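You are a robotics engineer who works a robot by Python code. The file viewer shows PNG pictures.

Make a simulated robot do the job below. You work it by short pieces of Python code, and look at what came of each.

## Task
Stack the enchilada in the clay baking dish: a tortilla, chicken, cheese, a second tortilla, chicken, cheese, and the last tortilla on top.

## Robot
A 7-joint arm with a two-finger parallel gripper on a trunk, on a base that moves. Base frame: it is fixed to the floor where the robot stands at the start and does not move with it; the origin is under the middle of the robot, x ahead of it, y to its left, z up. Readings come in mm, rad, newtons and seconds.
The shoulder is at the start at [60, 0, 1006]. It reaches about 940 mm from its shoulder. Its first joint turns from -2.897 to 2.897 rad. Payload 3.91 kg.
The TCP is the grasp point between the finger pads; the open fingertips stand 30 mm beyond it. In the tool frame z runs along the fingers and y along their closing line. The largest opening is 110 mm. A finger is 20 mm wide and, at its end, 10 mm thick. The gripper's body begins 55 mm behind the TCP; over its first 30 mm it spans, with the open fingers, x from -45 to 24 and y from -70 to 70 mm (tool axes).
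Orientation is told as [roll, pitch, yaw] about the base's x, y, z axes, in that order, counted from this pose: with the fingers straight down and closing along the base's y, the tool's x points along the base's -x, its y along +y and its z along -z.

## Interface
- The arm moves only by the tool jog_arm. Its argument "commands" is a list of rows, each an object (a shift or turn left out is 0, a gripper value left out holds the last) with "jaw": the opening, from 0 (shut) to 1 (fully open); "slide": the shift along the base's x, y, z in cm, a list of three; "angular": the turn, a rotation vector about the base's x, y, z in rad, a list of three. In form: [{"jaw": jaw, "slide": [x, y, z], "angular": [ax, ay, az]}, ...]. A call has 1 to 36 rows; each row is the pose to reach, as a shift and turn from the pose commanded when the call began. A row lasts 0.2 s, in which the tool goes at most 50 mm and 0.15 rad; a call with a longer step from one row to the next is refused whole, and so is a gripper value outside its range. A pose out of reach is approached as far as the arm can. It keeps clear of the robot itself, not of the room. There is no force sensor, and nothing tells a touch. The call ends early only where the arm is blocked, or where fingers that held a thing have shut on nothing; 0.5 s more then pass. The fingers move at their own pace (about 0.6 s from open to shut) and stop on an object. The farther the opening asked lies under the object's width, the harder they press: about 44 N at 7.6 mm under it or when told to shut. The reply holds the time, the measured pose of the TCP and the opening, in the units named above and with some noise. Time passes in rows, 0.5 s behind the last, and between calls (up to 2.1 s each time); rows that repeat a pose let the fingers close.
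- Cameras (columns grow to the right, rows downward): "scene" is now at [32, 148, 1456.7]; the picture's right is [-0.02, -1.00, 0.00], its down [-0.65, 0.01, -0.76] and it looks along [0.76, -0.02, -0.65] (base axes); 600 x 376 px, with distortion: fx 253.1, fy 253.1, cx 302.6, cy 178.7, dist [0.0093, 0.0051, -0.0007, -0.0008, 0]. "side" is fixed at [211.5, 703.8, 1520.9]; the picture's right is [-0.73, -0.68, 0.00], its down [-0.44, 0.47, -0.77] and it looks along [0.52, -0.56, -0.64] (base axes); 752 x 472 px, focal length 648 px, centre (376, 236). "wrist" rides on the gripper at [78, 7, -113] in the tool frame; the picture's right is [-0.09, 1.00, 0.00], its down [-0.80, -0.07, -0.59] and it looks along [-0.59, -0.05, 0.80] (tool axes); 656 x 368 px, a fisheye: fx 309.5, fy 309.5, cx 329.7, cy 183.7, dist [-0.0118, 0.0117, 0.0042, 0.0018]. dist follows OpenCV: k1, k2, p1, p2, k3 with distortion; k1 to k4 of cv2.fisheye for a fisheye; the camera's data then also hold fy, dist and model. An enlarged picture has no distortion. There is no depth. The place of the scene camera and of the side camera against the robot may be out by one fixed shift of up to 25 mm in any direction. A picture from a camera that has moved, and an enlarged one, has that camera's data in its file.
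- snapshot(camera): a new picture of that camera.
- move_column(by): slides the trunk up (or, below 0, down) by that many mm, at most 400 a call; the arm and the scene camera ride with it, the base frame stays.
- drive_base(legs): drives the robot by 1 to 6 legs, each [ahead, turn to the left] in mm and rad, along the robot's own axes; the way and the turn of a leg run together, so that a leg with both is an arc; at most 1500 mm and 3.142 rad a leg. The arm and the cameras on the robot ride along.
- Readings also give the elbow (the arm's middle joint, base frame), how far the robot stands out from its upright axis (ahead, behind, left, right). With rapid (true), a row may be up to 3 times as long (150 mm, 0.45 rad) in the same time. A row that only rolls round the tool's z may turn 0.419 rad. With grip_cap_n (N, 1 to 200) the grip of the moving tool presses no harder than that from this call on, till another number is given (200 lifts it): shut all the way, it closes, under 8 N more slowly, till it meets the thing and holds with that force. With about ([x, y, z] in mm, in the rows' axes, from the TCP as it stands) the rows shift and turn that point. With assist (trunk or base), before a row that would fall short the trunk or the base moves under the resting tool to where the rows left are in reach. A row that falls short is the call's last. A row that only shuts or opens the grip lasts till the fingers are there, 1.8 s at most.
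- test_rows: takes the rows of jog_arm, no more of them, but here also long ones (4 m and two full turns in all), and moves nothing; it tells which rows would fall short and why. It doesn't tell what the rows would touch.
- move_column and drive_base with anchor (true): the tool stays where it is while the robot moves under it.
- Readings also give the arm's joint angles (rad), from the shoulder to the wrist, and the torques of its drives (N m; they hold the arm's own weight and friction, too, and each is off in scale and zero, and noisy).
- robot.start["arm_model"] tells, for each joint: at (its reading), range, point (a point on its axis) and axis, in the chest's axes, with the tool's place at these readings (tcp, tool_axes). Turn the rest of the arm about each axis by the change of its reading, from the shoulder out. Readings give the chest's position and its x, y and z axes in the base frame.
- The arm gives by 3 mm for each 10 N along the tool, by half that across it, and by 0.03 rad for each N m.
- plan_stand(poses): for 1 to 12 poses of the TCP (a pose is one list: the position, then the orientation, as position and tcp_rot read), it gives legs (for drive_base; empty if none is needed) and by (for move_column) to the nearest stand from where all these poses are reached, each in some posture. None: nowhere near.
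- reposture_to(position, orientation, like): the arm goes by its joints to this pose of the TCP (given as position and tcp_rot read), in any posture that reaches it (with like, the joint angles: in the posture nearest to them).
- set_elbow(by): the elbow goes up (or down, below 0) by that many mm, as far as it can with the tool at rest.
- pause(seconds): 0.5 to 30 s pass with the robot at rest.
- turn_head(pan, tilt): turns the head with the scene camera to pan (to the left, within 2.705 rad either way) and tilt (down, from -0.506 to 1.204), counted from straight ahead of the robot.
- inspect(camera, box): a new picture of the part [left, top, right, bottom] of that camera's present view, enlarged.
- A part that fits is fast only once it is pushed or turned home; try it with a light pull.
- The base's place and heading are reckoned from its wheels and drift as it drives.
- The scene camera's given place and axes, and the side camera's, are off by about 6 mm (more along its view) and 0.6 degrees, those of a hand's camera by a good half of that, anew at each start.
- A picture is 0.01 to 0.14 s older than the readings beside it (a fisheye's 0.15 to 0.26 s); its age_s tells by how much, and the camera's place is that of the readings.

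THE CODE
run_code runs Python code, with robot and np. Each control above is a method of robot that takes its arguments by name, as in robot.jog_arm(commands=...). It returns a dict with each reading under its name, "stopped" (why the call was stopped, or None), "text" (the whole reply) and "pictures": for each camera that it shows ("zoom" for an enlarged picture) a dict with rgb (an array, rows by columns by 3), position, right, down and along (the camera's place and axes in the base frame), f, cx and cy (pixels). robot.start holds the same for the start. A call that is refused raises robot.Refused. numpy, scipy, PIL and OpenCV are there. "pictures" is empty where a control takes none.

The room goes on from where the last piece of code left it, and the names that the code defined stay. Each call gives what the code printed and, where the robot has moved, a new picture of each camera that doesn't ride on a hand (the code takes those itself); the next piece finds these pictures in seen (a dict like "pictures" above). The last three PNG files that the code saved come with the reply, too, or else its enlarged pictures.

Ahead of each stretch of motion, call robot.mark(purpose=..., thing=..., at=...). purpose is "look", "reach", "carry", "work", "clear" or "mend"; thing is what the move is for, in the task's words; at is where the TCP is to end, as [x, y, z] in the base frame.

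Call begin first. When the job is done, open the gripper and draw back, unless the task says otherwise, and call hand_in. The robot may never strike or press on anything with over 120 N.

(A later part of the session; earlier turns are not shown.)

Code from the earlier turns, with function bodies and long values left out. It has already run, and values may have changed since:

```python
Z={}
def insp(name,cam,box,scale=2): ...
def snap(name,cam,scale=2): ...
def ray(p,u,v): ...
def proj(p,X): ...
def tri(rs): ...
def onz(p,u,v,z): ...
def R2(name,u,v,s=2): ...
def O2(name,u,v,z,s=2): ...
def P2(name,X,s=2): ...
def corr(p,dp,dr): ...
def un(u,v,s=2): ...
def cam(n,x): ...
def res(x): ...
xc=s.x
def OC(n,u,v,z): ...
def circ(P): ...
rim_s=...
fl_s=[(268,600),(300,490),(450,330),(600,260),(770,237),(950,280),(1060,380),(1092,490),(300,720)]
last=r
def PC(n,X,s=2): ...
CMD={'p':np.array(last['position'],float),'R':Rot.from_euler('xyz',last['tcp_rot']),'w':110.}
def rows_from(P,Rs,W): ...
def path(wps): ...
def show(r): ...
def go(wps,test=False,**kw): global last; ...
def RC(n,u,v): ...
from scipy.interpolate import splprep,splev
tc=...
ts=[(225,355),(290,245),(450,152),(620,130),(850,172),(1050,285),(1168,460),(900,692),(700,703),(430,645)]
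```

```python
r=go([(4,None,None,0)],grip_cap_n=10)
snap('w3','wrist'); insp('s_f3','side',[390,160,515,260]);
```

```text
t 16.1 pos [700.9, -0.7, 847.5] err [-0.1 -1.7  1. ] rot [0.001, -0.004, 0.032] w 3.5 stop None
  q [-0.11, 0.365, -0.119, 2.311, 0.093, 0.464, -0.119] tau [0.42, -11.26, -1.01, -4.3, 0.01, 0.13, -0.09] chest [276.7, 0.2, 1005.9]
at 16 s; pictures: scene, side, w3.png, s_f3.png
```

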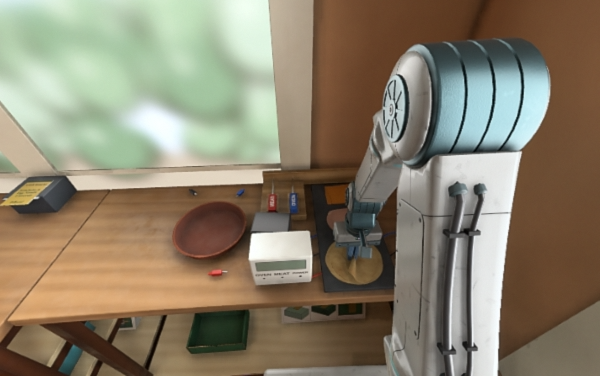

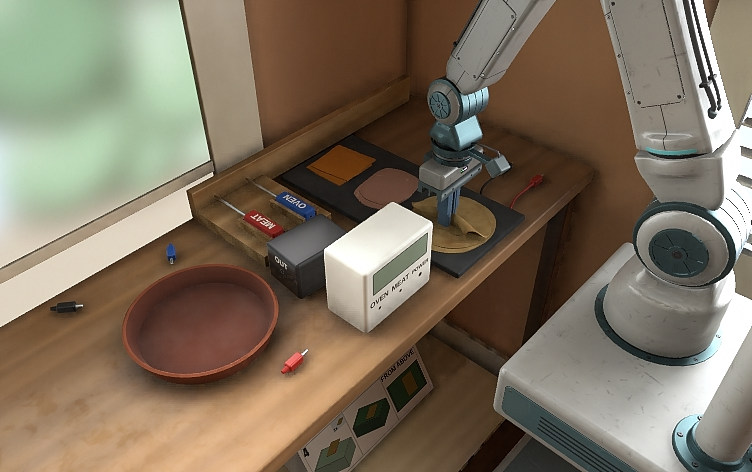

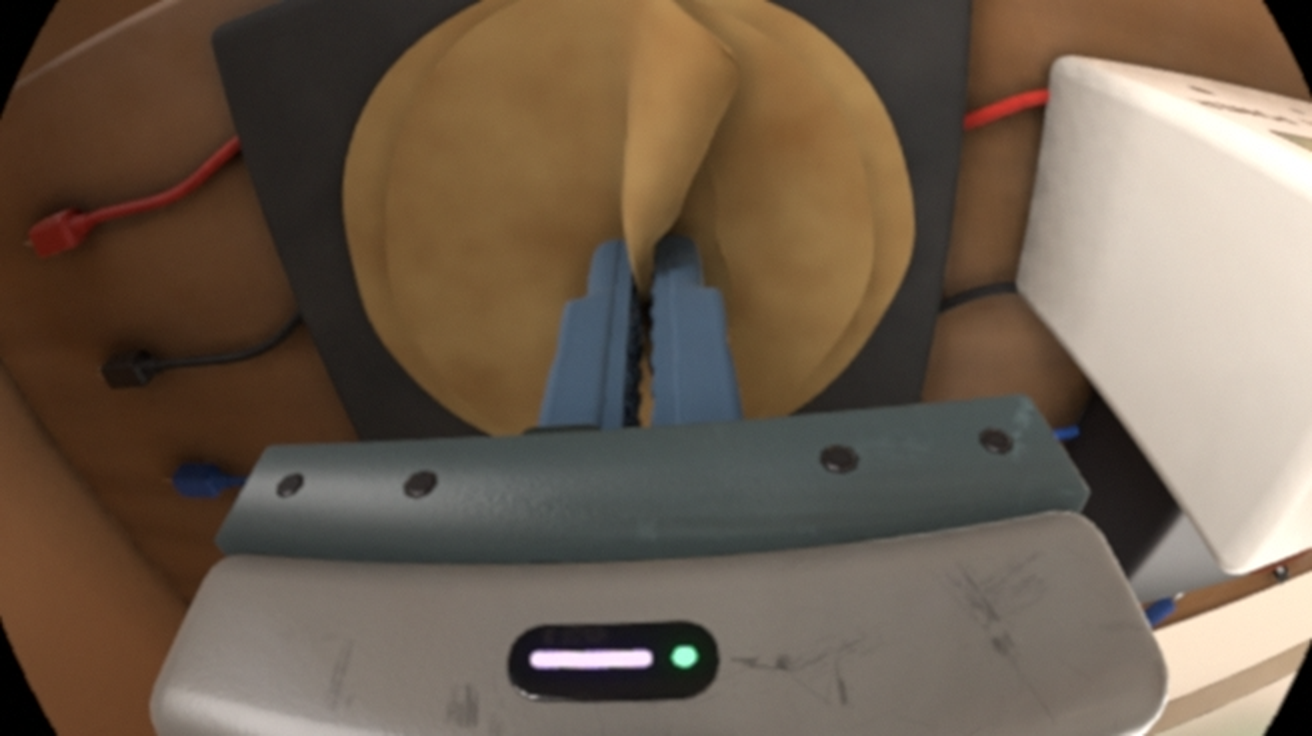

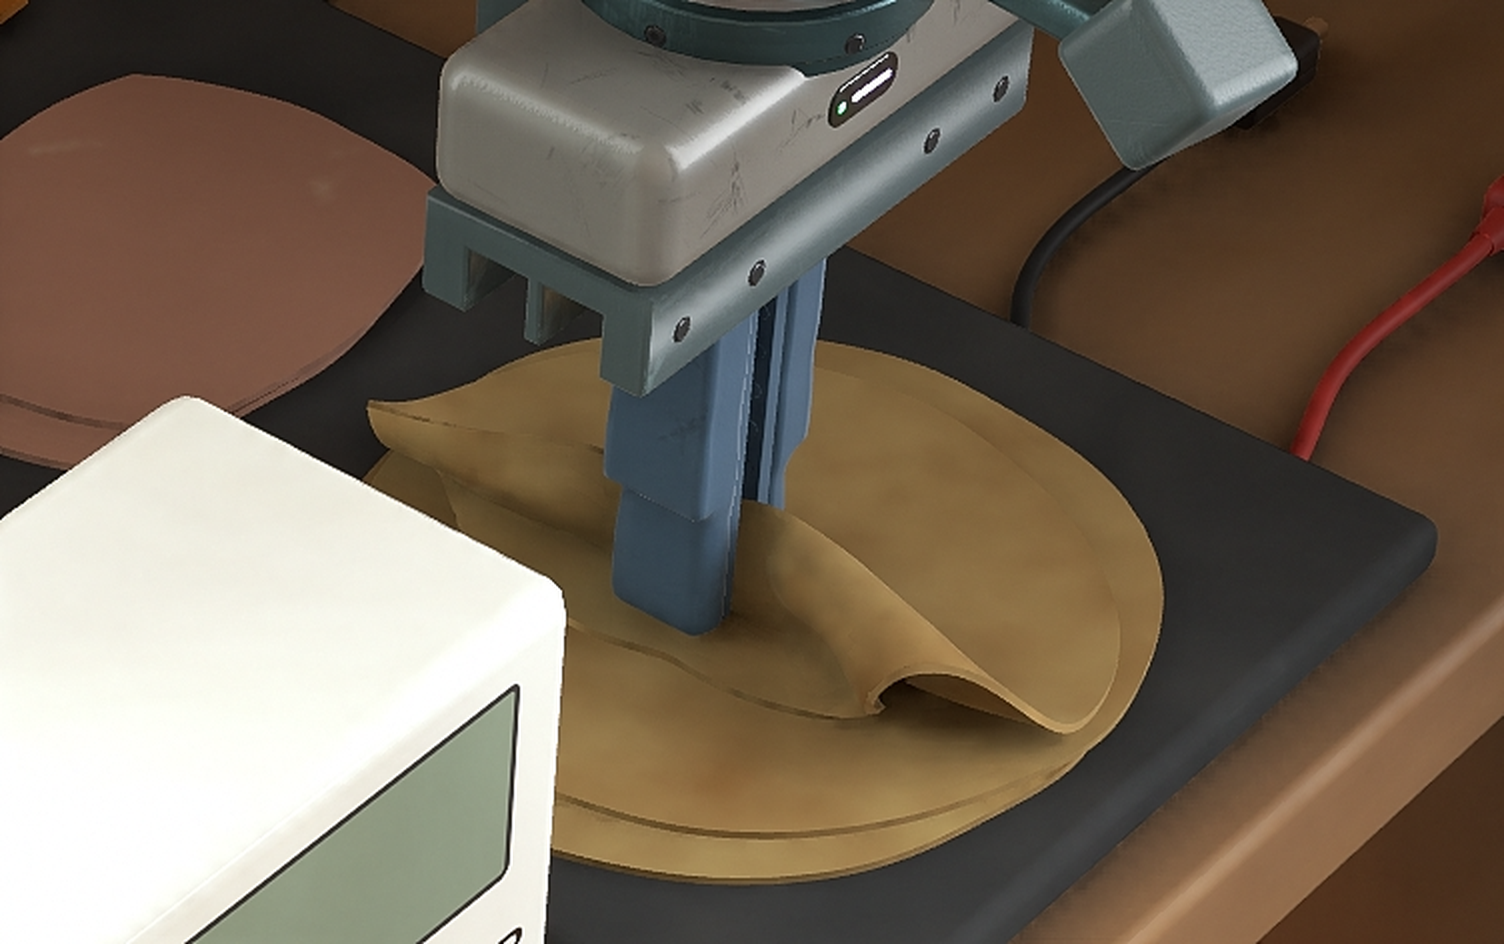

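```python
robot.mark(purpose='carry',thing='tortilla',at=[811,440,850])
r=go([(2,[701,0,872],None,None),(6,[715,15,1010],None,None)])
def look(X,h=55,tag=''):
    for n,cn,k in (('s_l','side',1.),('c_l','scene',.62)):
        p=robot.snapshot(camera=cn)['pictures'][cn]; Z[n+'_']=p
        c=proj(cam(n+'_',xc),X); hh=h*k; H,W=p['rgb'].shape[:2]
        b=[max(0,int(c[0]-hh*1.6)),max(0,int(c[1]-hh)),min(W,int(c[0]+hh*1.6)),min(H,int(c[1]+hh))]
        insp(n+tag,cn,b)
look(CMD['p']-[0,0,50]); snap('w','wrist');
```

```text
t 18.2 pos [713.9, 14.1, 1009.8] err [-1.1 -0.9 -0.2] rot [0.001, -0.003, 0.032] w 3.8 stop None
  q [-0.168, 0.077, -0.129, 2.098, 0.012, 0.965, -0.002] tau [0.59, -9.86, -1.06, -7.27, 0.04, 0.0, -0.12] chest [276.9, 0.3, 1005.9]
at 20 s; pictures: scene, side, s_l.png, c_l.png, w.png
```

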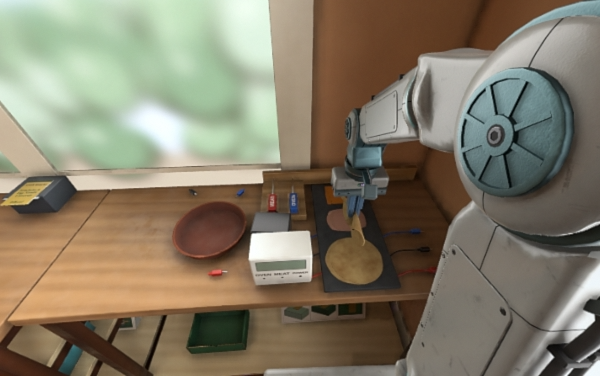

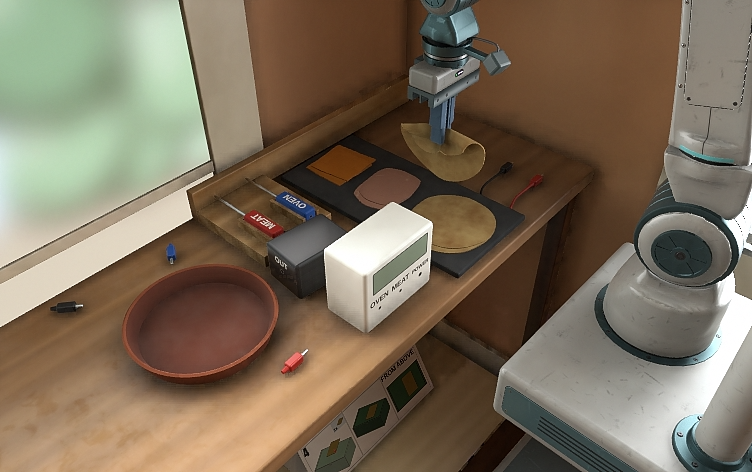

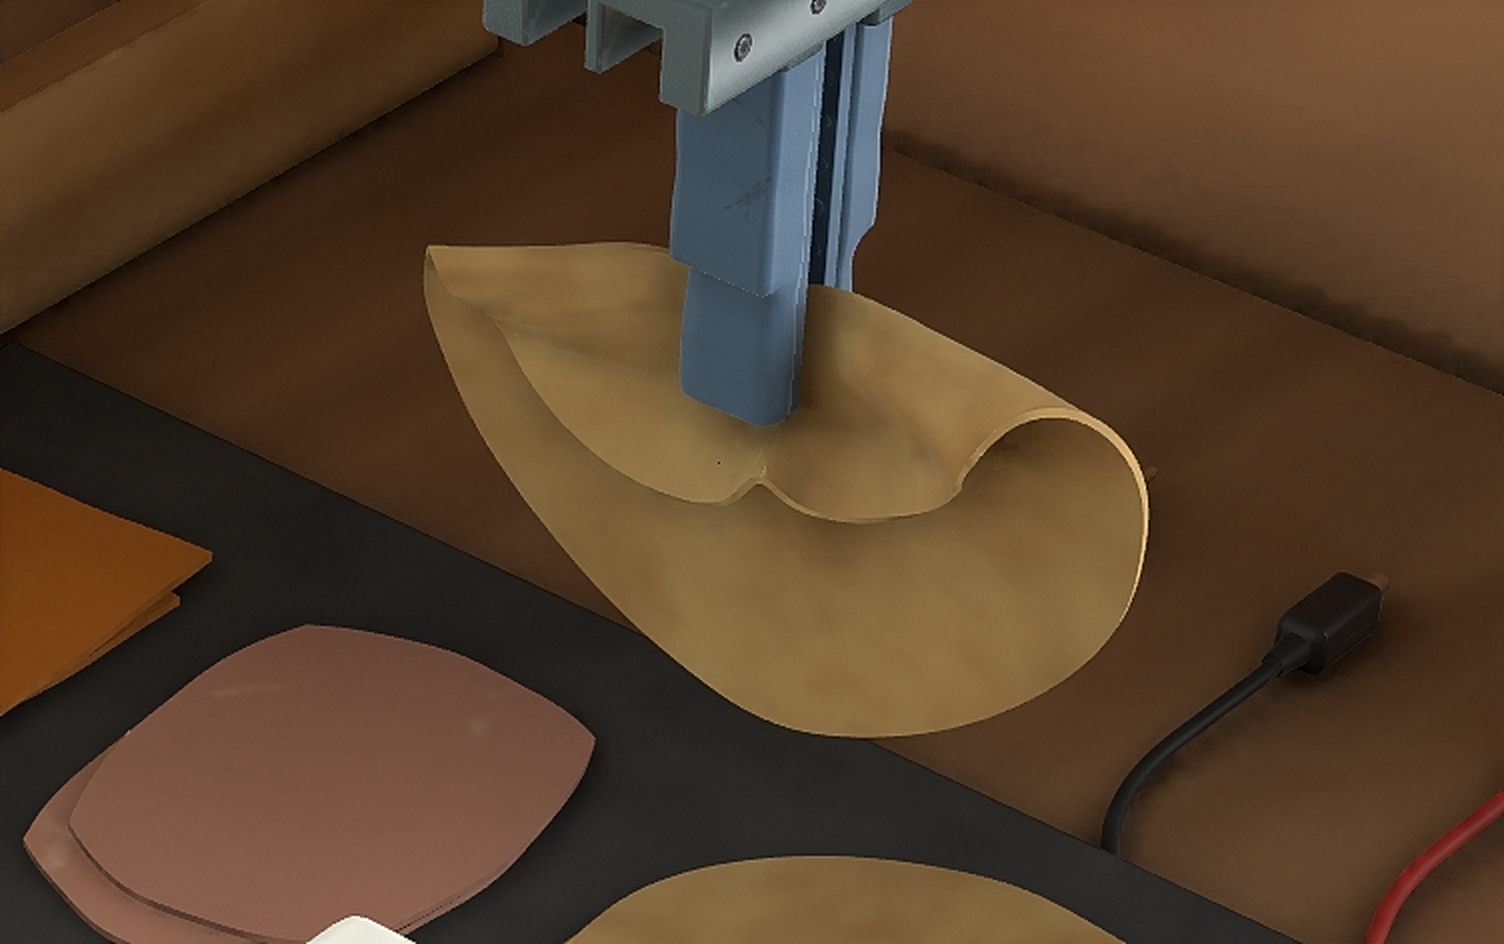

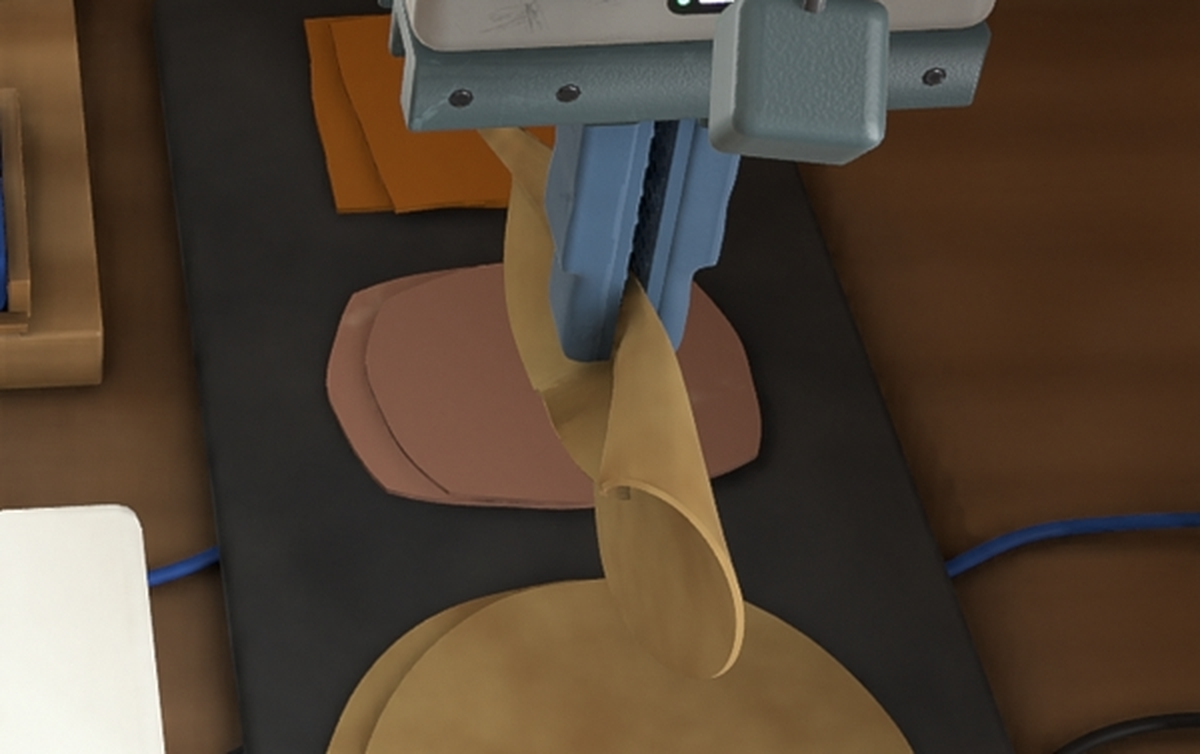

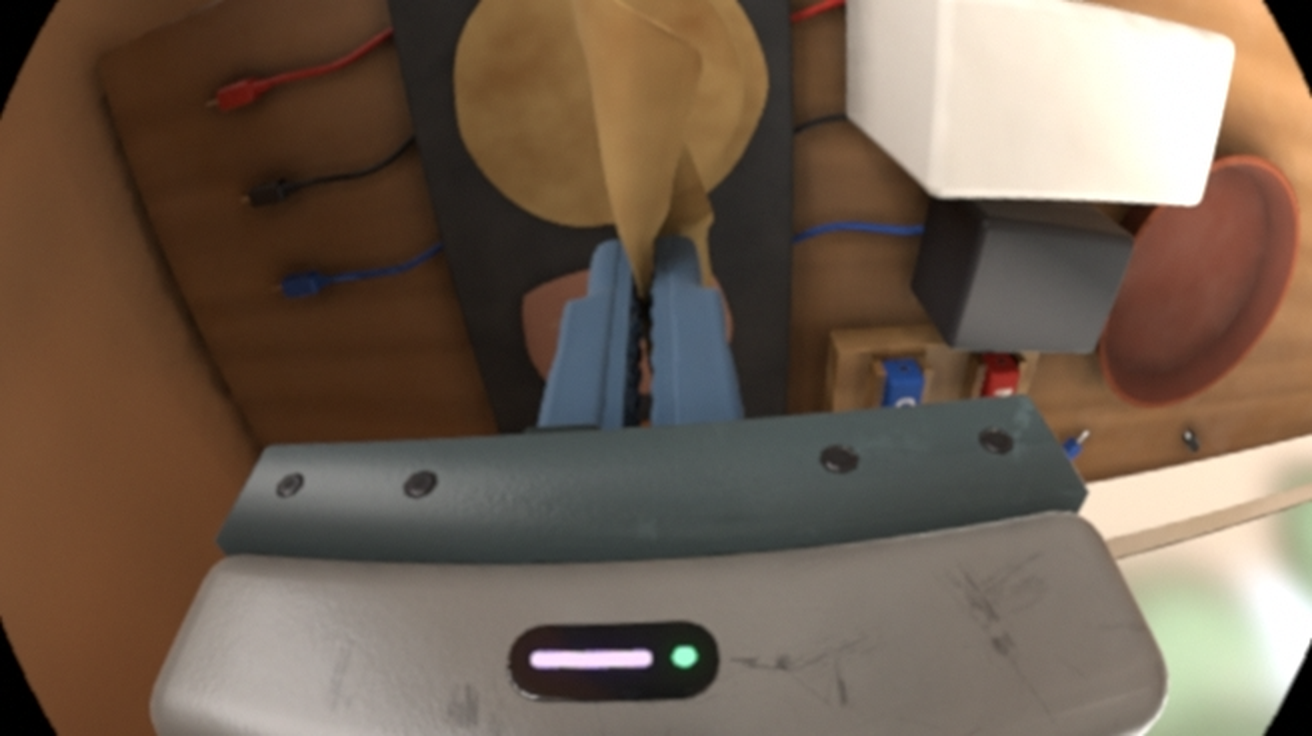

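```python
insp('c_d2','scene',[158,195,262,265]);
print(tri([RC('c_l',540,390),RC('s_l',760,482)]))
for y in (14,5):
    o,d=RC('s_l',830,735); print(o+d*(y-o[1])/d[1])
insp('c_b3','scene',[305,230,411,297]);
```

```text
(array([702. ,  33. , 973.5]), [0.5713532424832942, 0.571353242483273])
[695.4  14.  912.4]
[701.8   5.  904.8]
at 20 s; pictures: c_d2.png, c_b3.png
```

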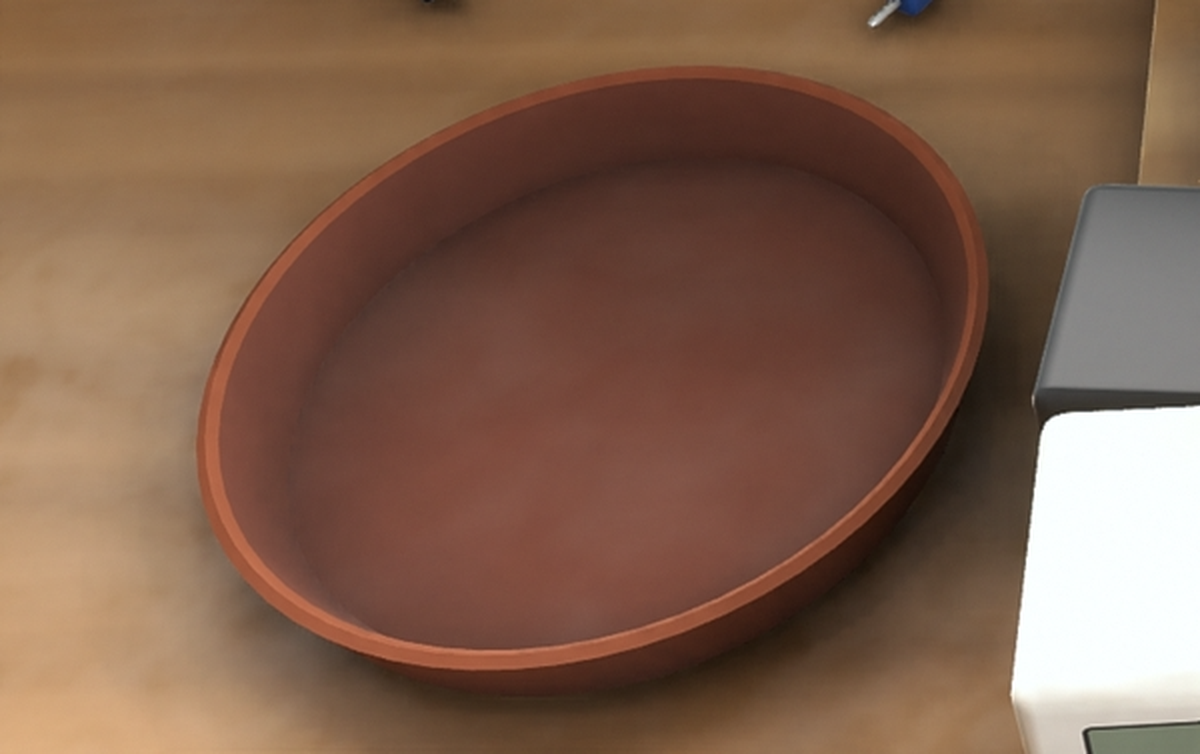

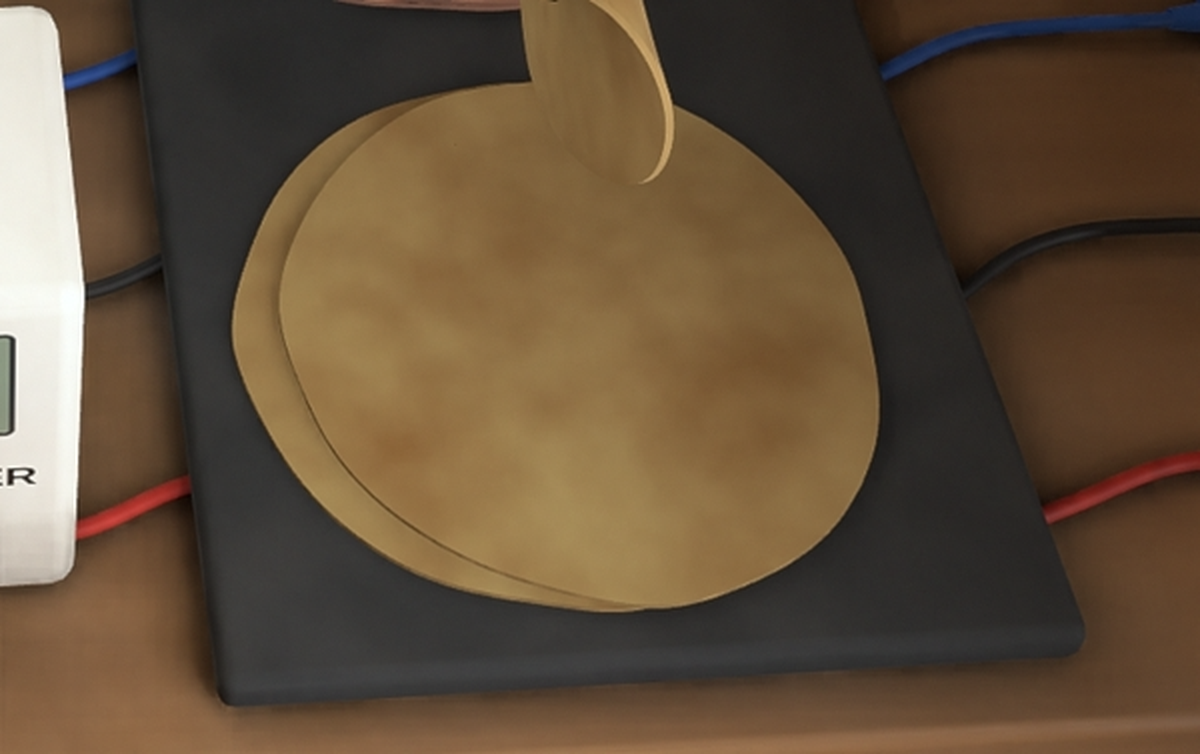

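```python
rim_c2=[(219,450),(250,335),(330,228),(450,140),(580,92),(700,79),(830,103),(925,172),(968,290),(930,420),(830,530),(680,613),(500,650),(380,632),(270,570)]
fl_c2=[(290,470),(320,365),(400,272),(520,197),(700,155),(820,178),(910,238),(943,330),(310,570)]
for z in (830,835,840): print(z,circ([OC('s_d',*p,z) for p in rim_s]),circ([OC('c_d2',*p,z) for p in rim_c2]))
for z in (800,805,810): print(z,circ([OC('s_d',*p,z) for p in fl_s]),circ([OC('c_d2',*p,z) for p in fl_c2]))
t2=[(279,305),(300,220),(360,143),(440,96),(530,83),(675,105),(780,180),(853,280),(879,395),(850,500),(780,570),(660,608),(540,588),(420,530),(330,440)]
print('t2',circ([OC('c_b3',*p,817) for p in t2]),OC('c_b3',279,305,817),OC('c_b3',879,395,817))
wp=[(3,[745,100,1042],None,None),(4,[790,270,1035],None,None),(3,[810,338,990],None,None),(4,[812,345,915],None,None)]
go(wp,test=True)
```

```text
830 (array([813.3, 412.2]), np.float64(101.5), np.float64(0.64)) (array([814.4, 414.1]), np.float64(101.7), np.float64(0.52))
835 (array([808.8, 414.3]), np.float64(100.7), np.float64(0.64)) (array([810.3, 411.9]), np.float64(100.9), np.float64(0.51))
840 (array([804.2, 416.5]), np.float64(99.9), np.float64(0.63)) (array([806.1, 409.6]), np.float64(100.1), np.float64(0.51))
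800 (array([818., 410.]), np.float64(91.8), np.float64(0.64)) (array([819.3, 416.8]), np.float64(92.3), np.float64(0.48))
805 (array([813.7, 412.1]), np.float64(91.2), np.float64(0.64)) (array([815.3, 414.7]), np.float64(91.6), np.float64(0.48))
810 (array([809.3, 414.2]), np.float64(90.5), np.float64(0.63)) (array([811.3, 412.5]), np.float64(90.9), np.float64(0.48))
t2 (array([697.9, -11.1]), np.float64(72.0), np.float64(0.95)) [704.9  61.9 817. ] [676.1 -79.3 817. ]
max step 48.80157530235807
every row is in reach
at 20 s; pictures: scene, side
```

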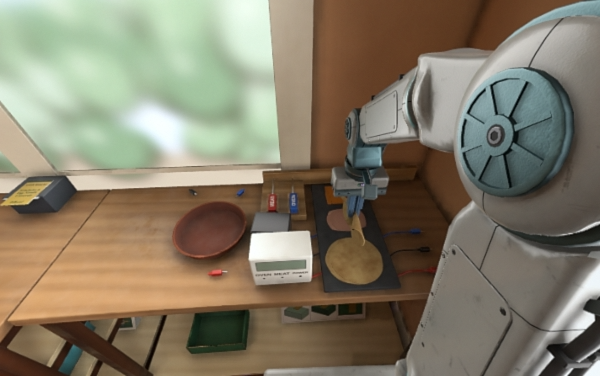

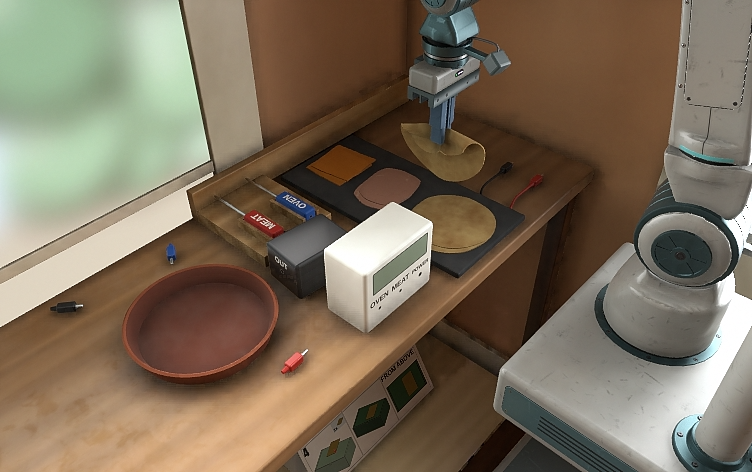

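```python
robot.mark(purpose='carry',thing='tortilla',at=[812,408,838])
r=go([(3,[745,100,1042],None,None),(4,[790,265,1035],None,None),(3,[810,338,990],None,None),(4,[814,347,911],None,None)])
look([812,390,850],75); snap('w','wrist',1);
```

```text
t 22.9 pos [814.3, 346.0, 909.3] err [ 0.3 -1.  -1.7] rot [0.001, -0.003, 0.032] w 3.8 stop None
  q [-0.609, 0.698, 0.04, 1.445, -0.033, 0.995, 0.623] tau [0.63, -21.23, -0.65, -7.42, 0.05, -0.09, -0.12] chest [276.9, 0.4, 1006.0]
at 24 s; pictures: scene, side, s_l.png, c_l.png, w.png
```

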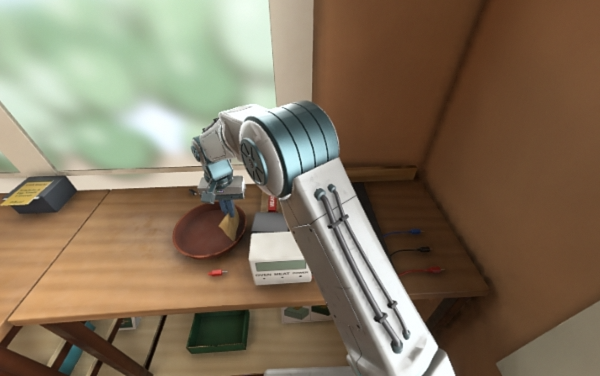

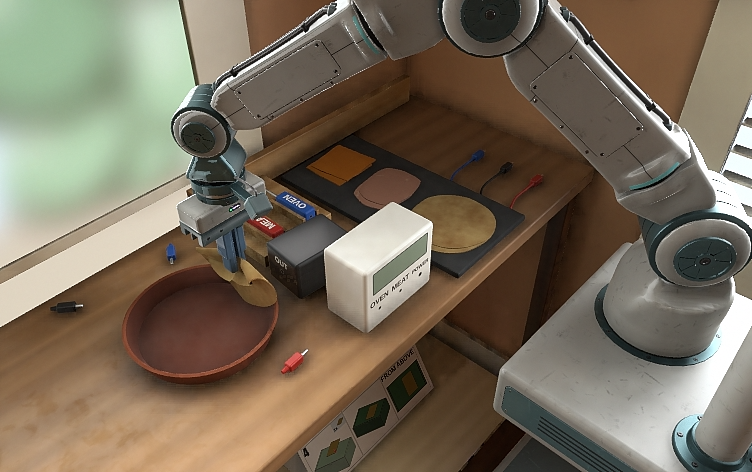

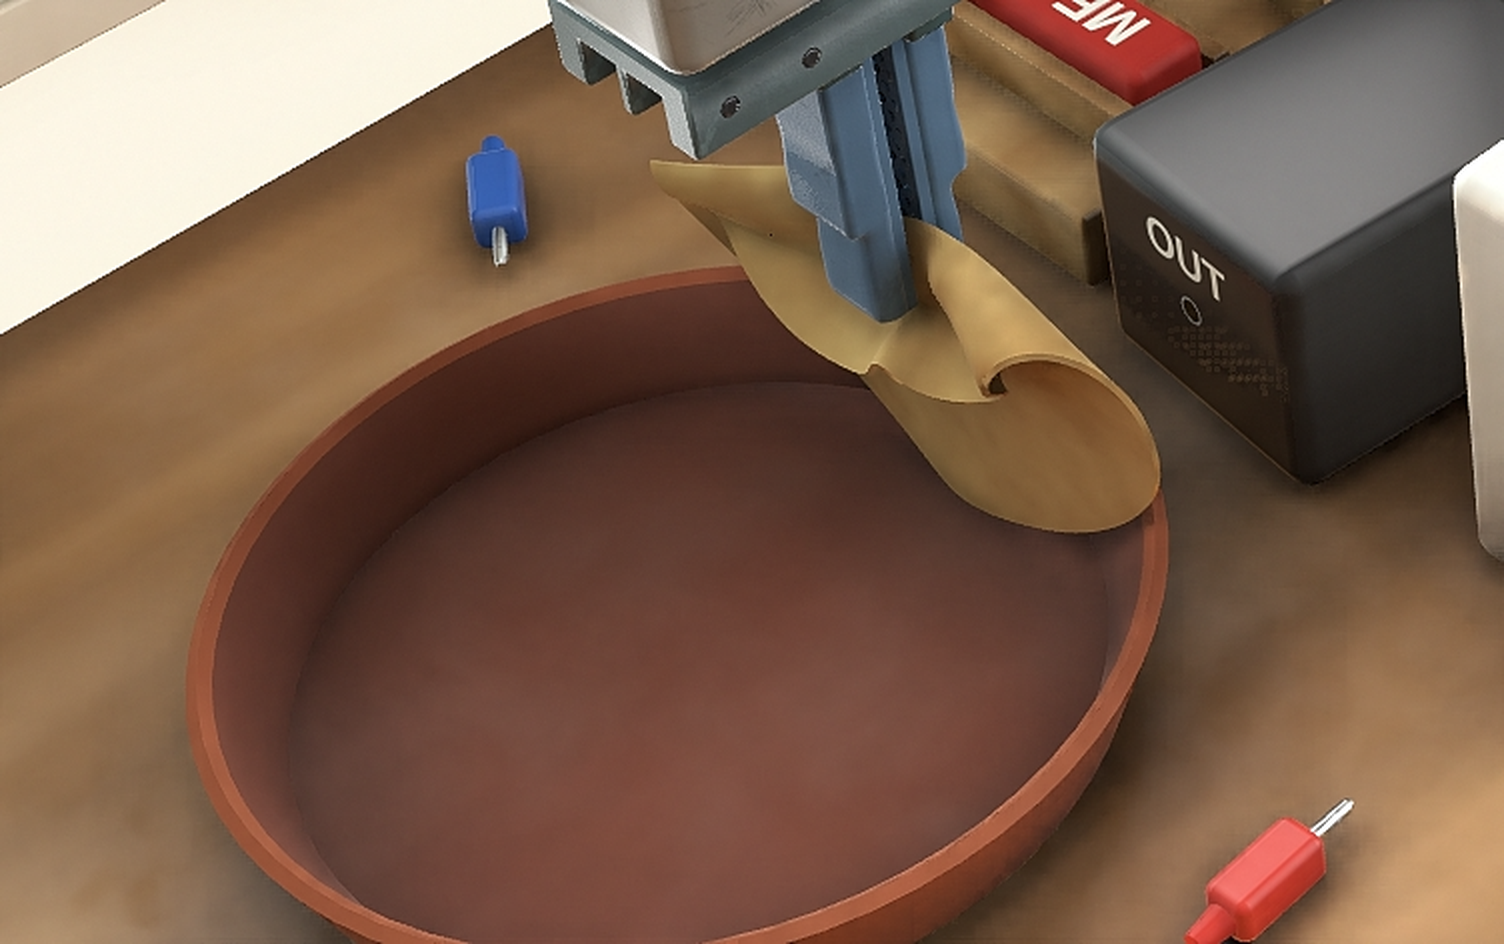

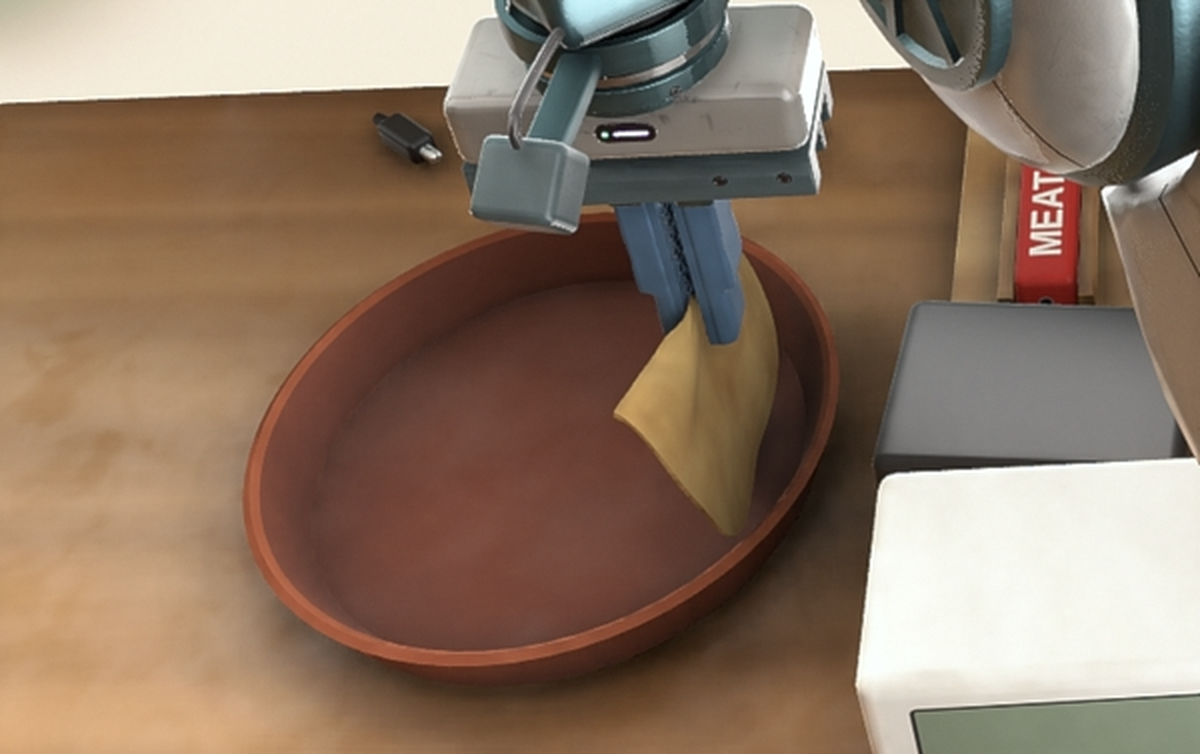

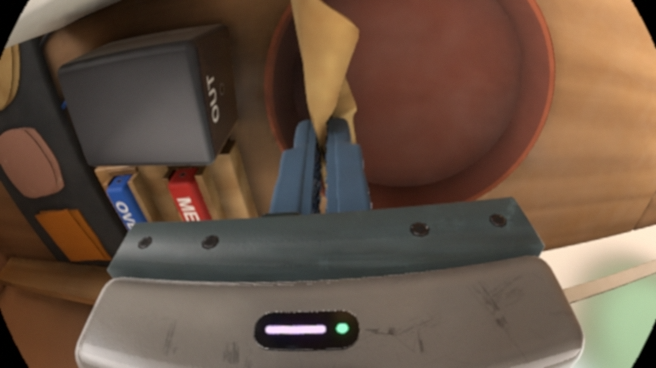

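```python
r=go([(2,[814,356,899],None,None),(2,[814,381,885],None,None),(2,[813,400,867],None,None),(3,[813,408,848],None,None)])
look([812,405,830],75); snap('w','wrist',1);
```

```text
t 25.7 pos [812.9, 406.6, 846.9] err [-0.1 -1.4 -1.1] rot [0.0, -0.003, 0.032] w 3.8 stop None
  q [-0.693, 0.874, 0.038, 1.302, -0.038, 0.963, 0.703] tau [0.56, -23.79, -0.6, -7.23, 0.03, -0.09, -0.08] chest [276.9, 0.4, 1006.0]
at 26 s; pictures: scene, side, s_l.png, c_l.png, w.png
```

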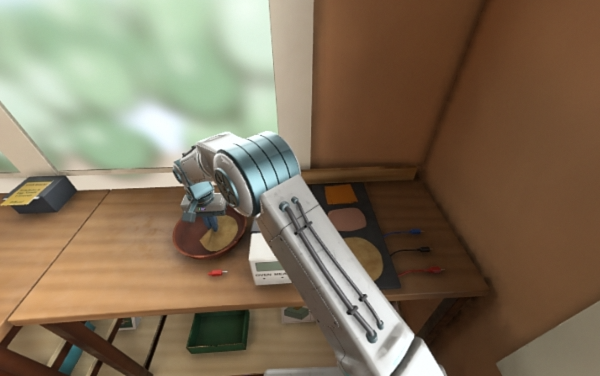

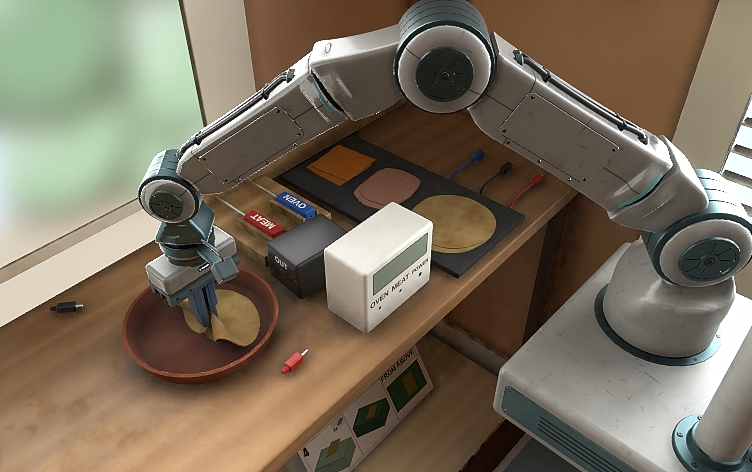

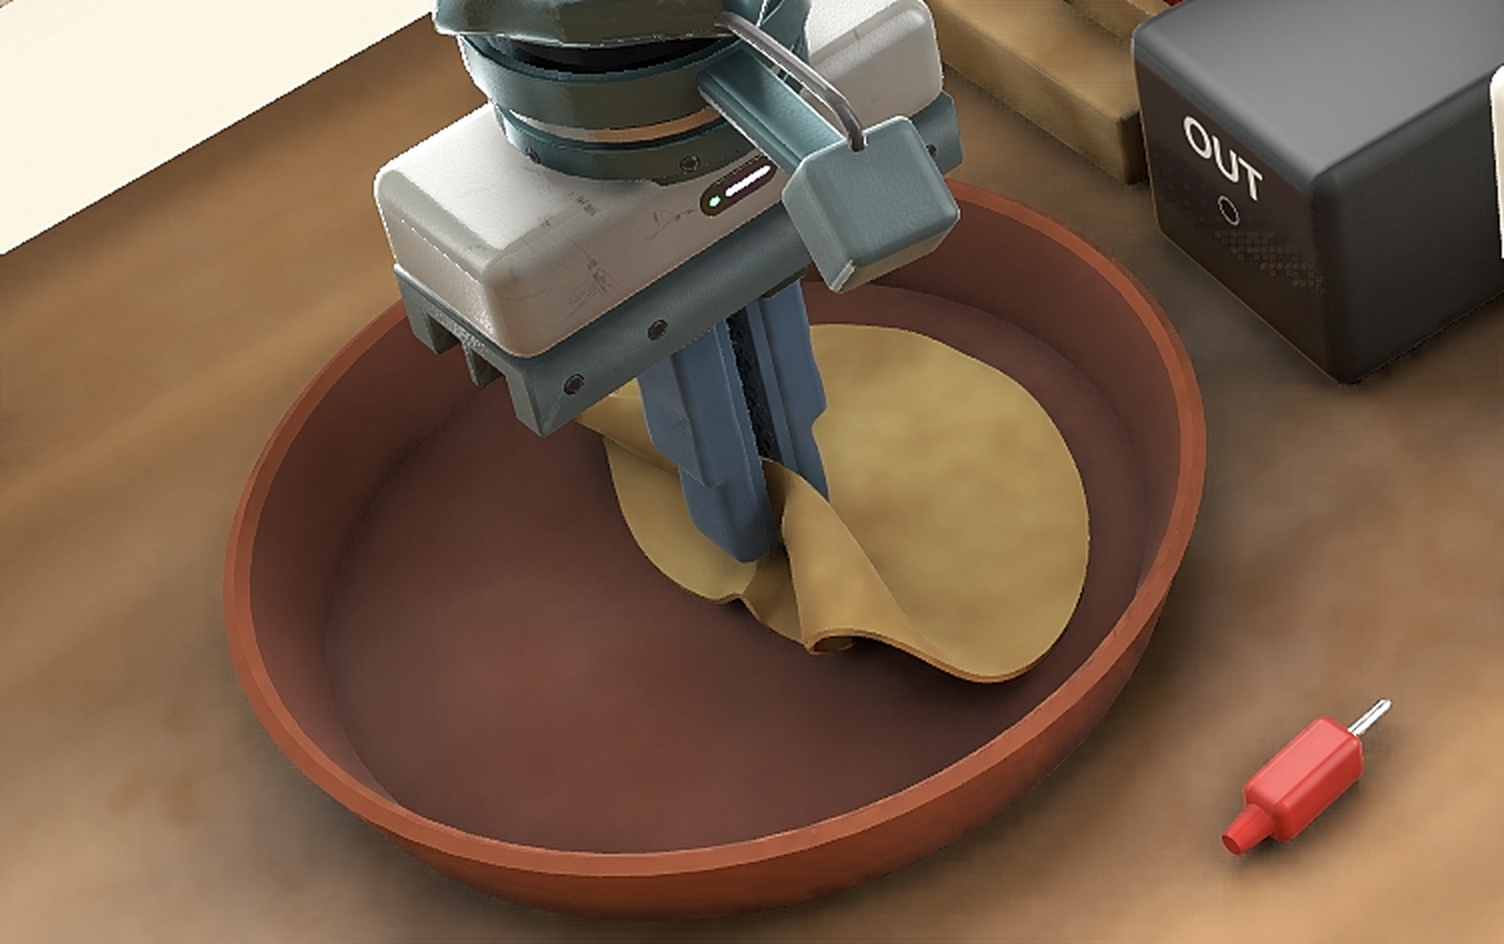

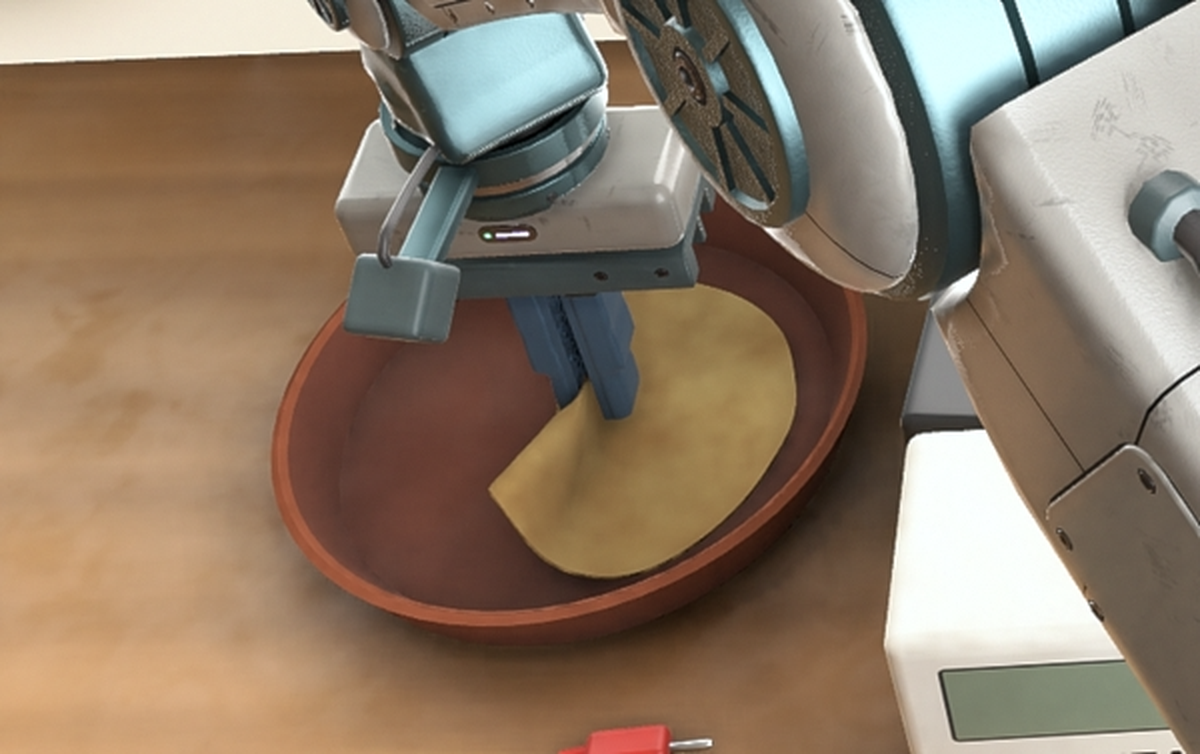

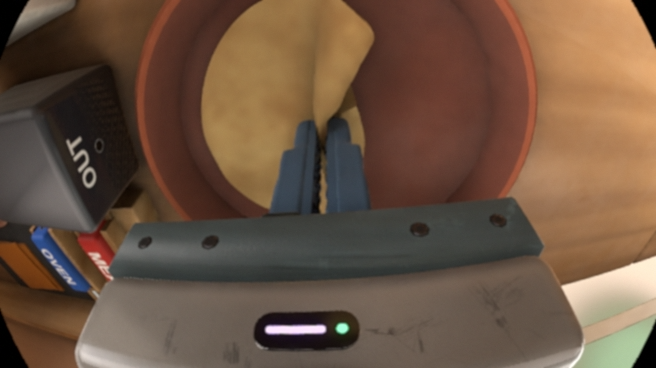

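```python
print(OC('c_l',795,400,809),OC('s_l',1040,400,809))
r=go([(2,[813,409,838.5],None,None)])
```

```text
[816.6 336.6 809. ] [801.3 335.5 809. ]
t 26.6 pos [813.5, 407.8, 839.8] err [ 0.5 -1.2  1.3] rot [0.001, -0.003, 0.032] w 3.8 stop None
  q [-0.693, 0.887, 0.038, 1.304, -0.04, 0.949, 0.705] tau [0.12, -21.34, -0.37, -6.78, 0.08, -0.1, -0.07] chest [276.7, 0.3, 1006.0]
at 27 s; pictures: scene, side
```

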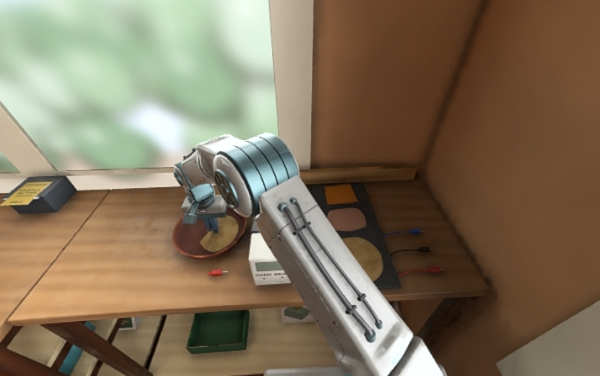

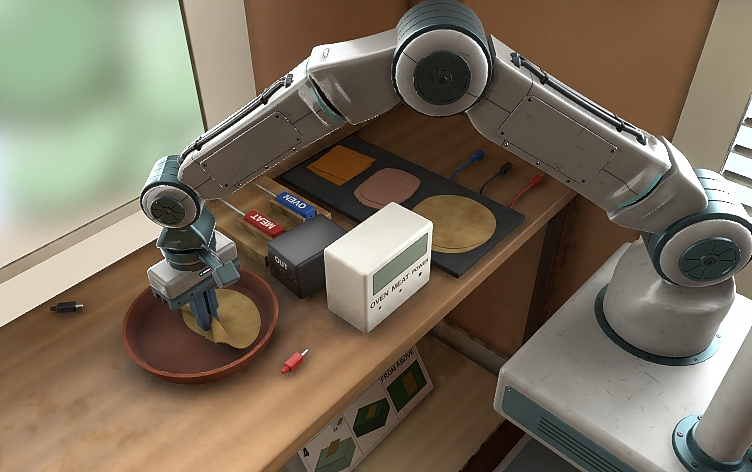

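```python
robot.mark(purpose='carry',thing='tortilla',at=[812,438,840])
r=go([(1,[813,411,839.5],None,8),(5,[812,438,839.8],None,58)])
look([812,415,830],75); snap('w','wrist',1);
```

```text
t 28.1 pos [812.9, 437.0, 838.5] err [ 0.9 -1.  -1.3] rot [-0.002, -0.003, 0.03] w 58.2 stop None
  q [-0.731, 0.939, 0.037, 1.197, -0.038, 1.005, 0.738] tau [0.31, -23.74, -0.35, -7.08, 0.11, -0.08, -0.05] chest [276.8, 0.4, 1006.0]
at 28 s; pictures: scene, side, s_l.png, c_l.png, w.png
```

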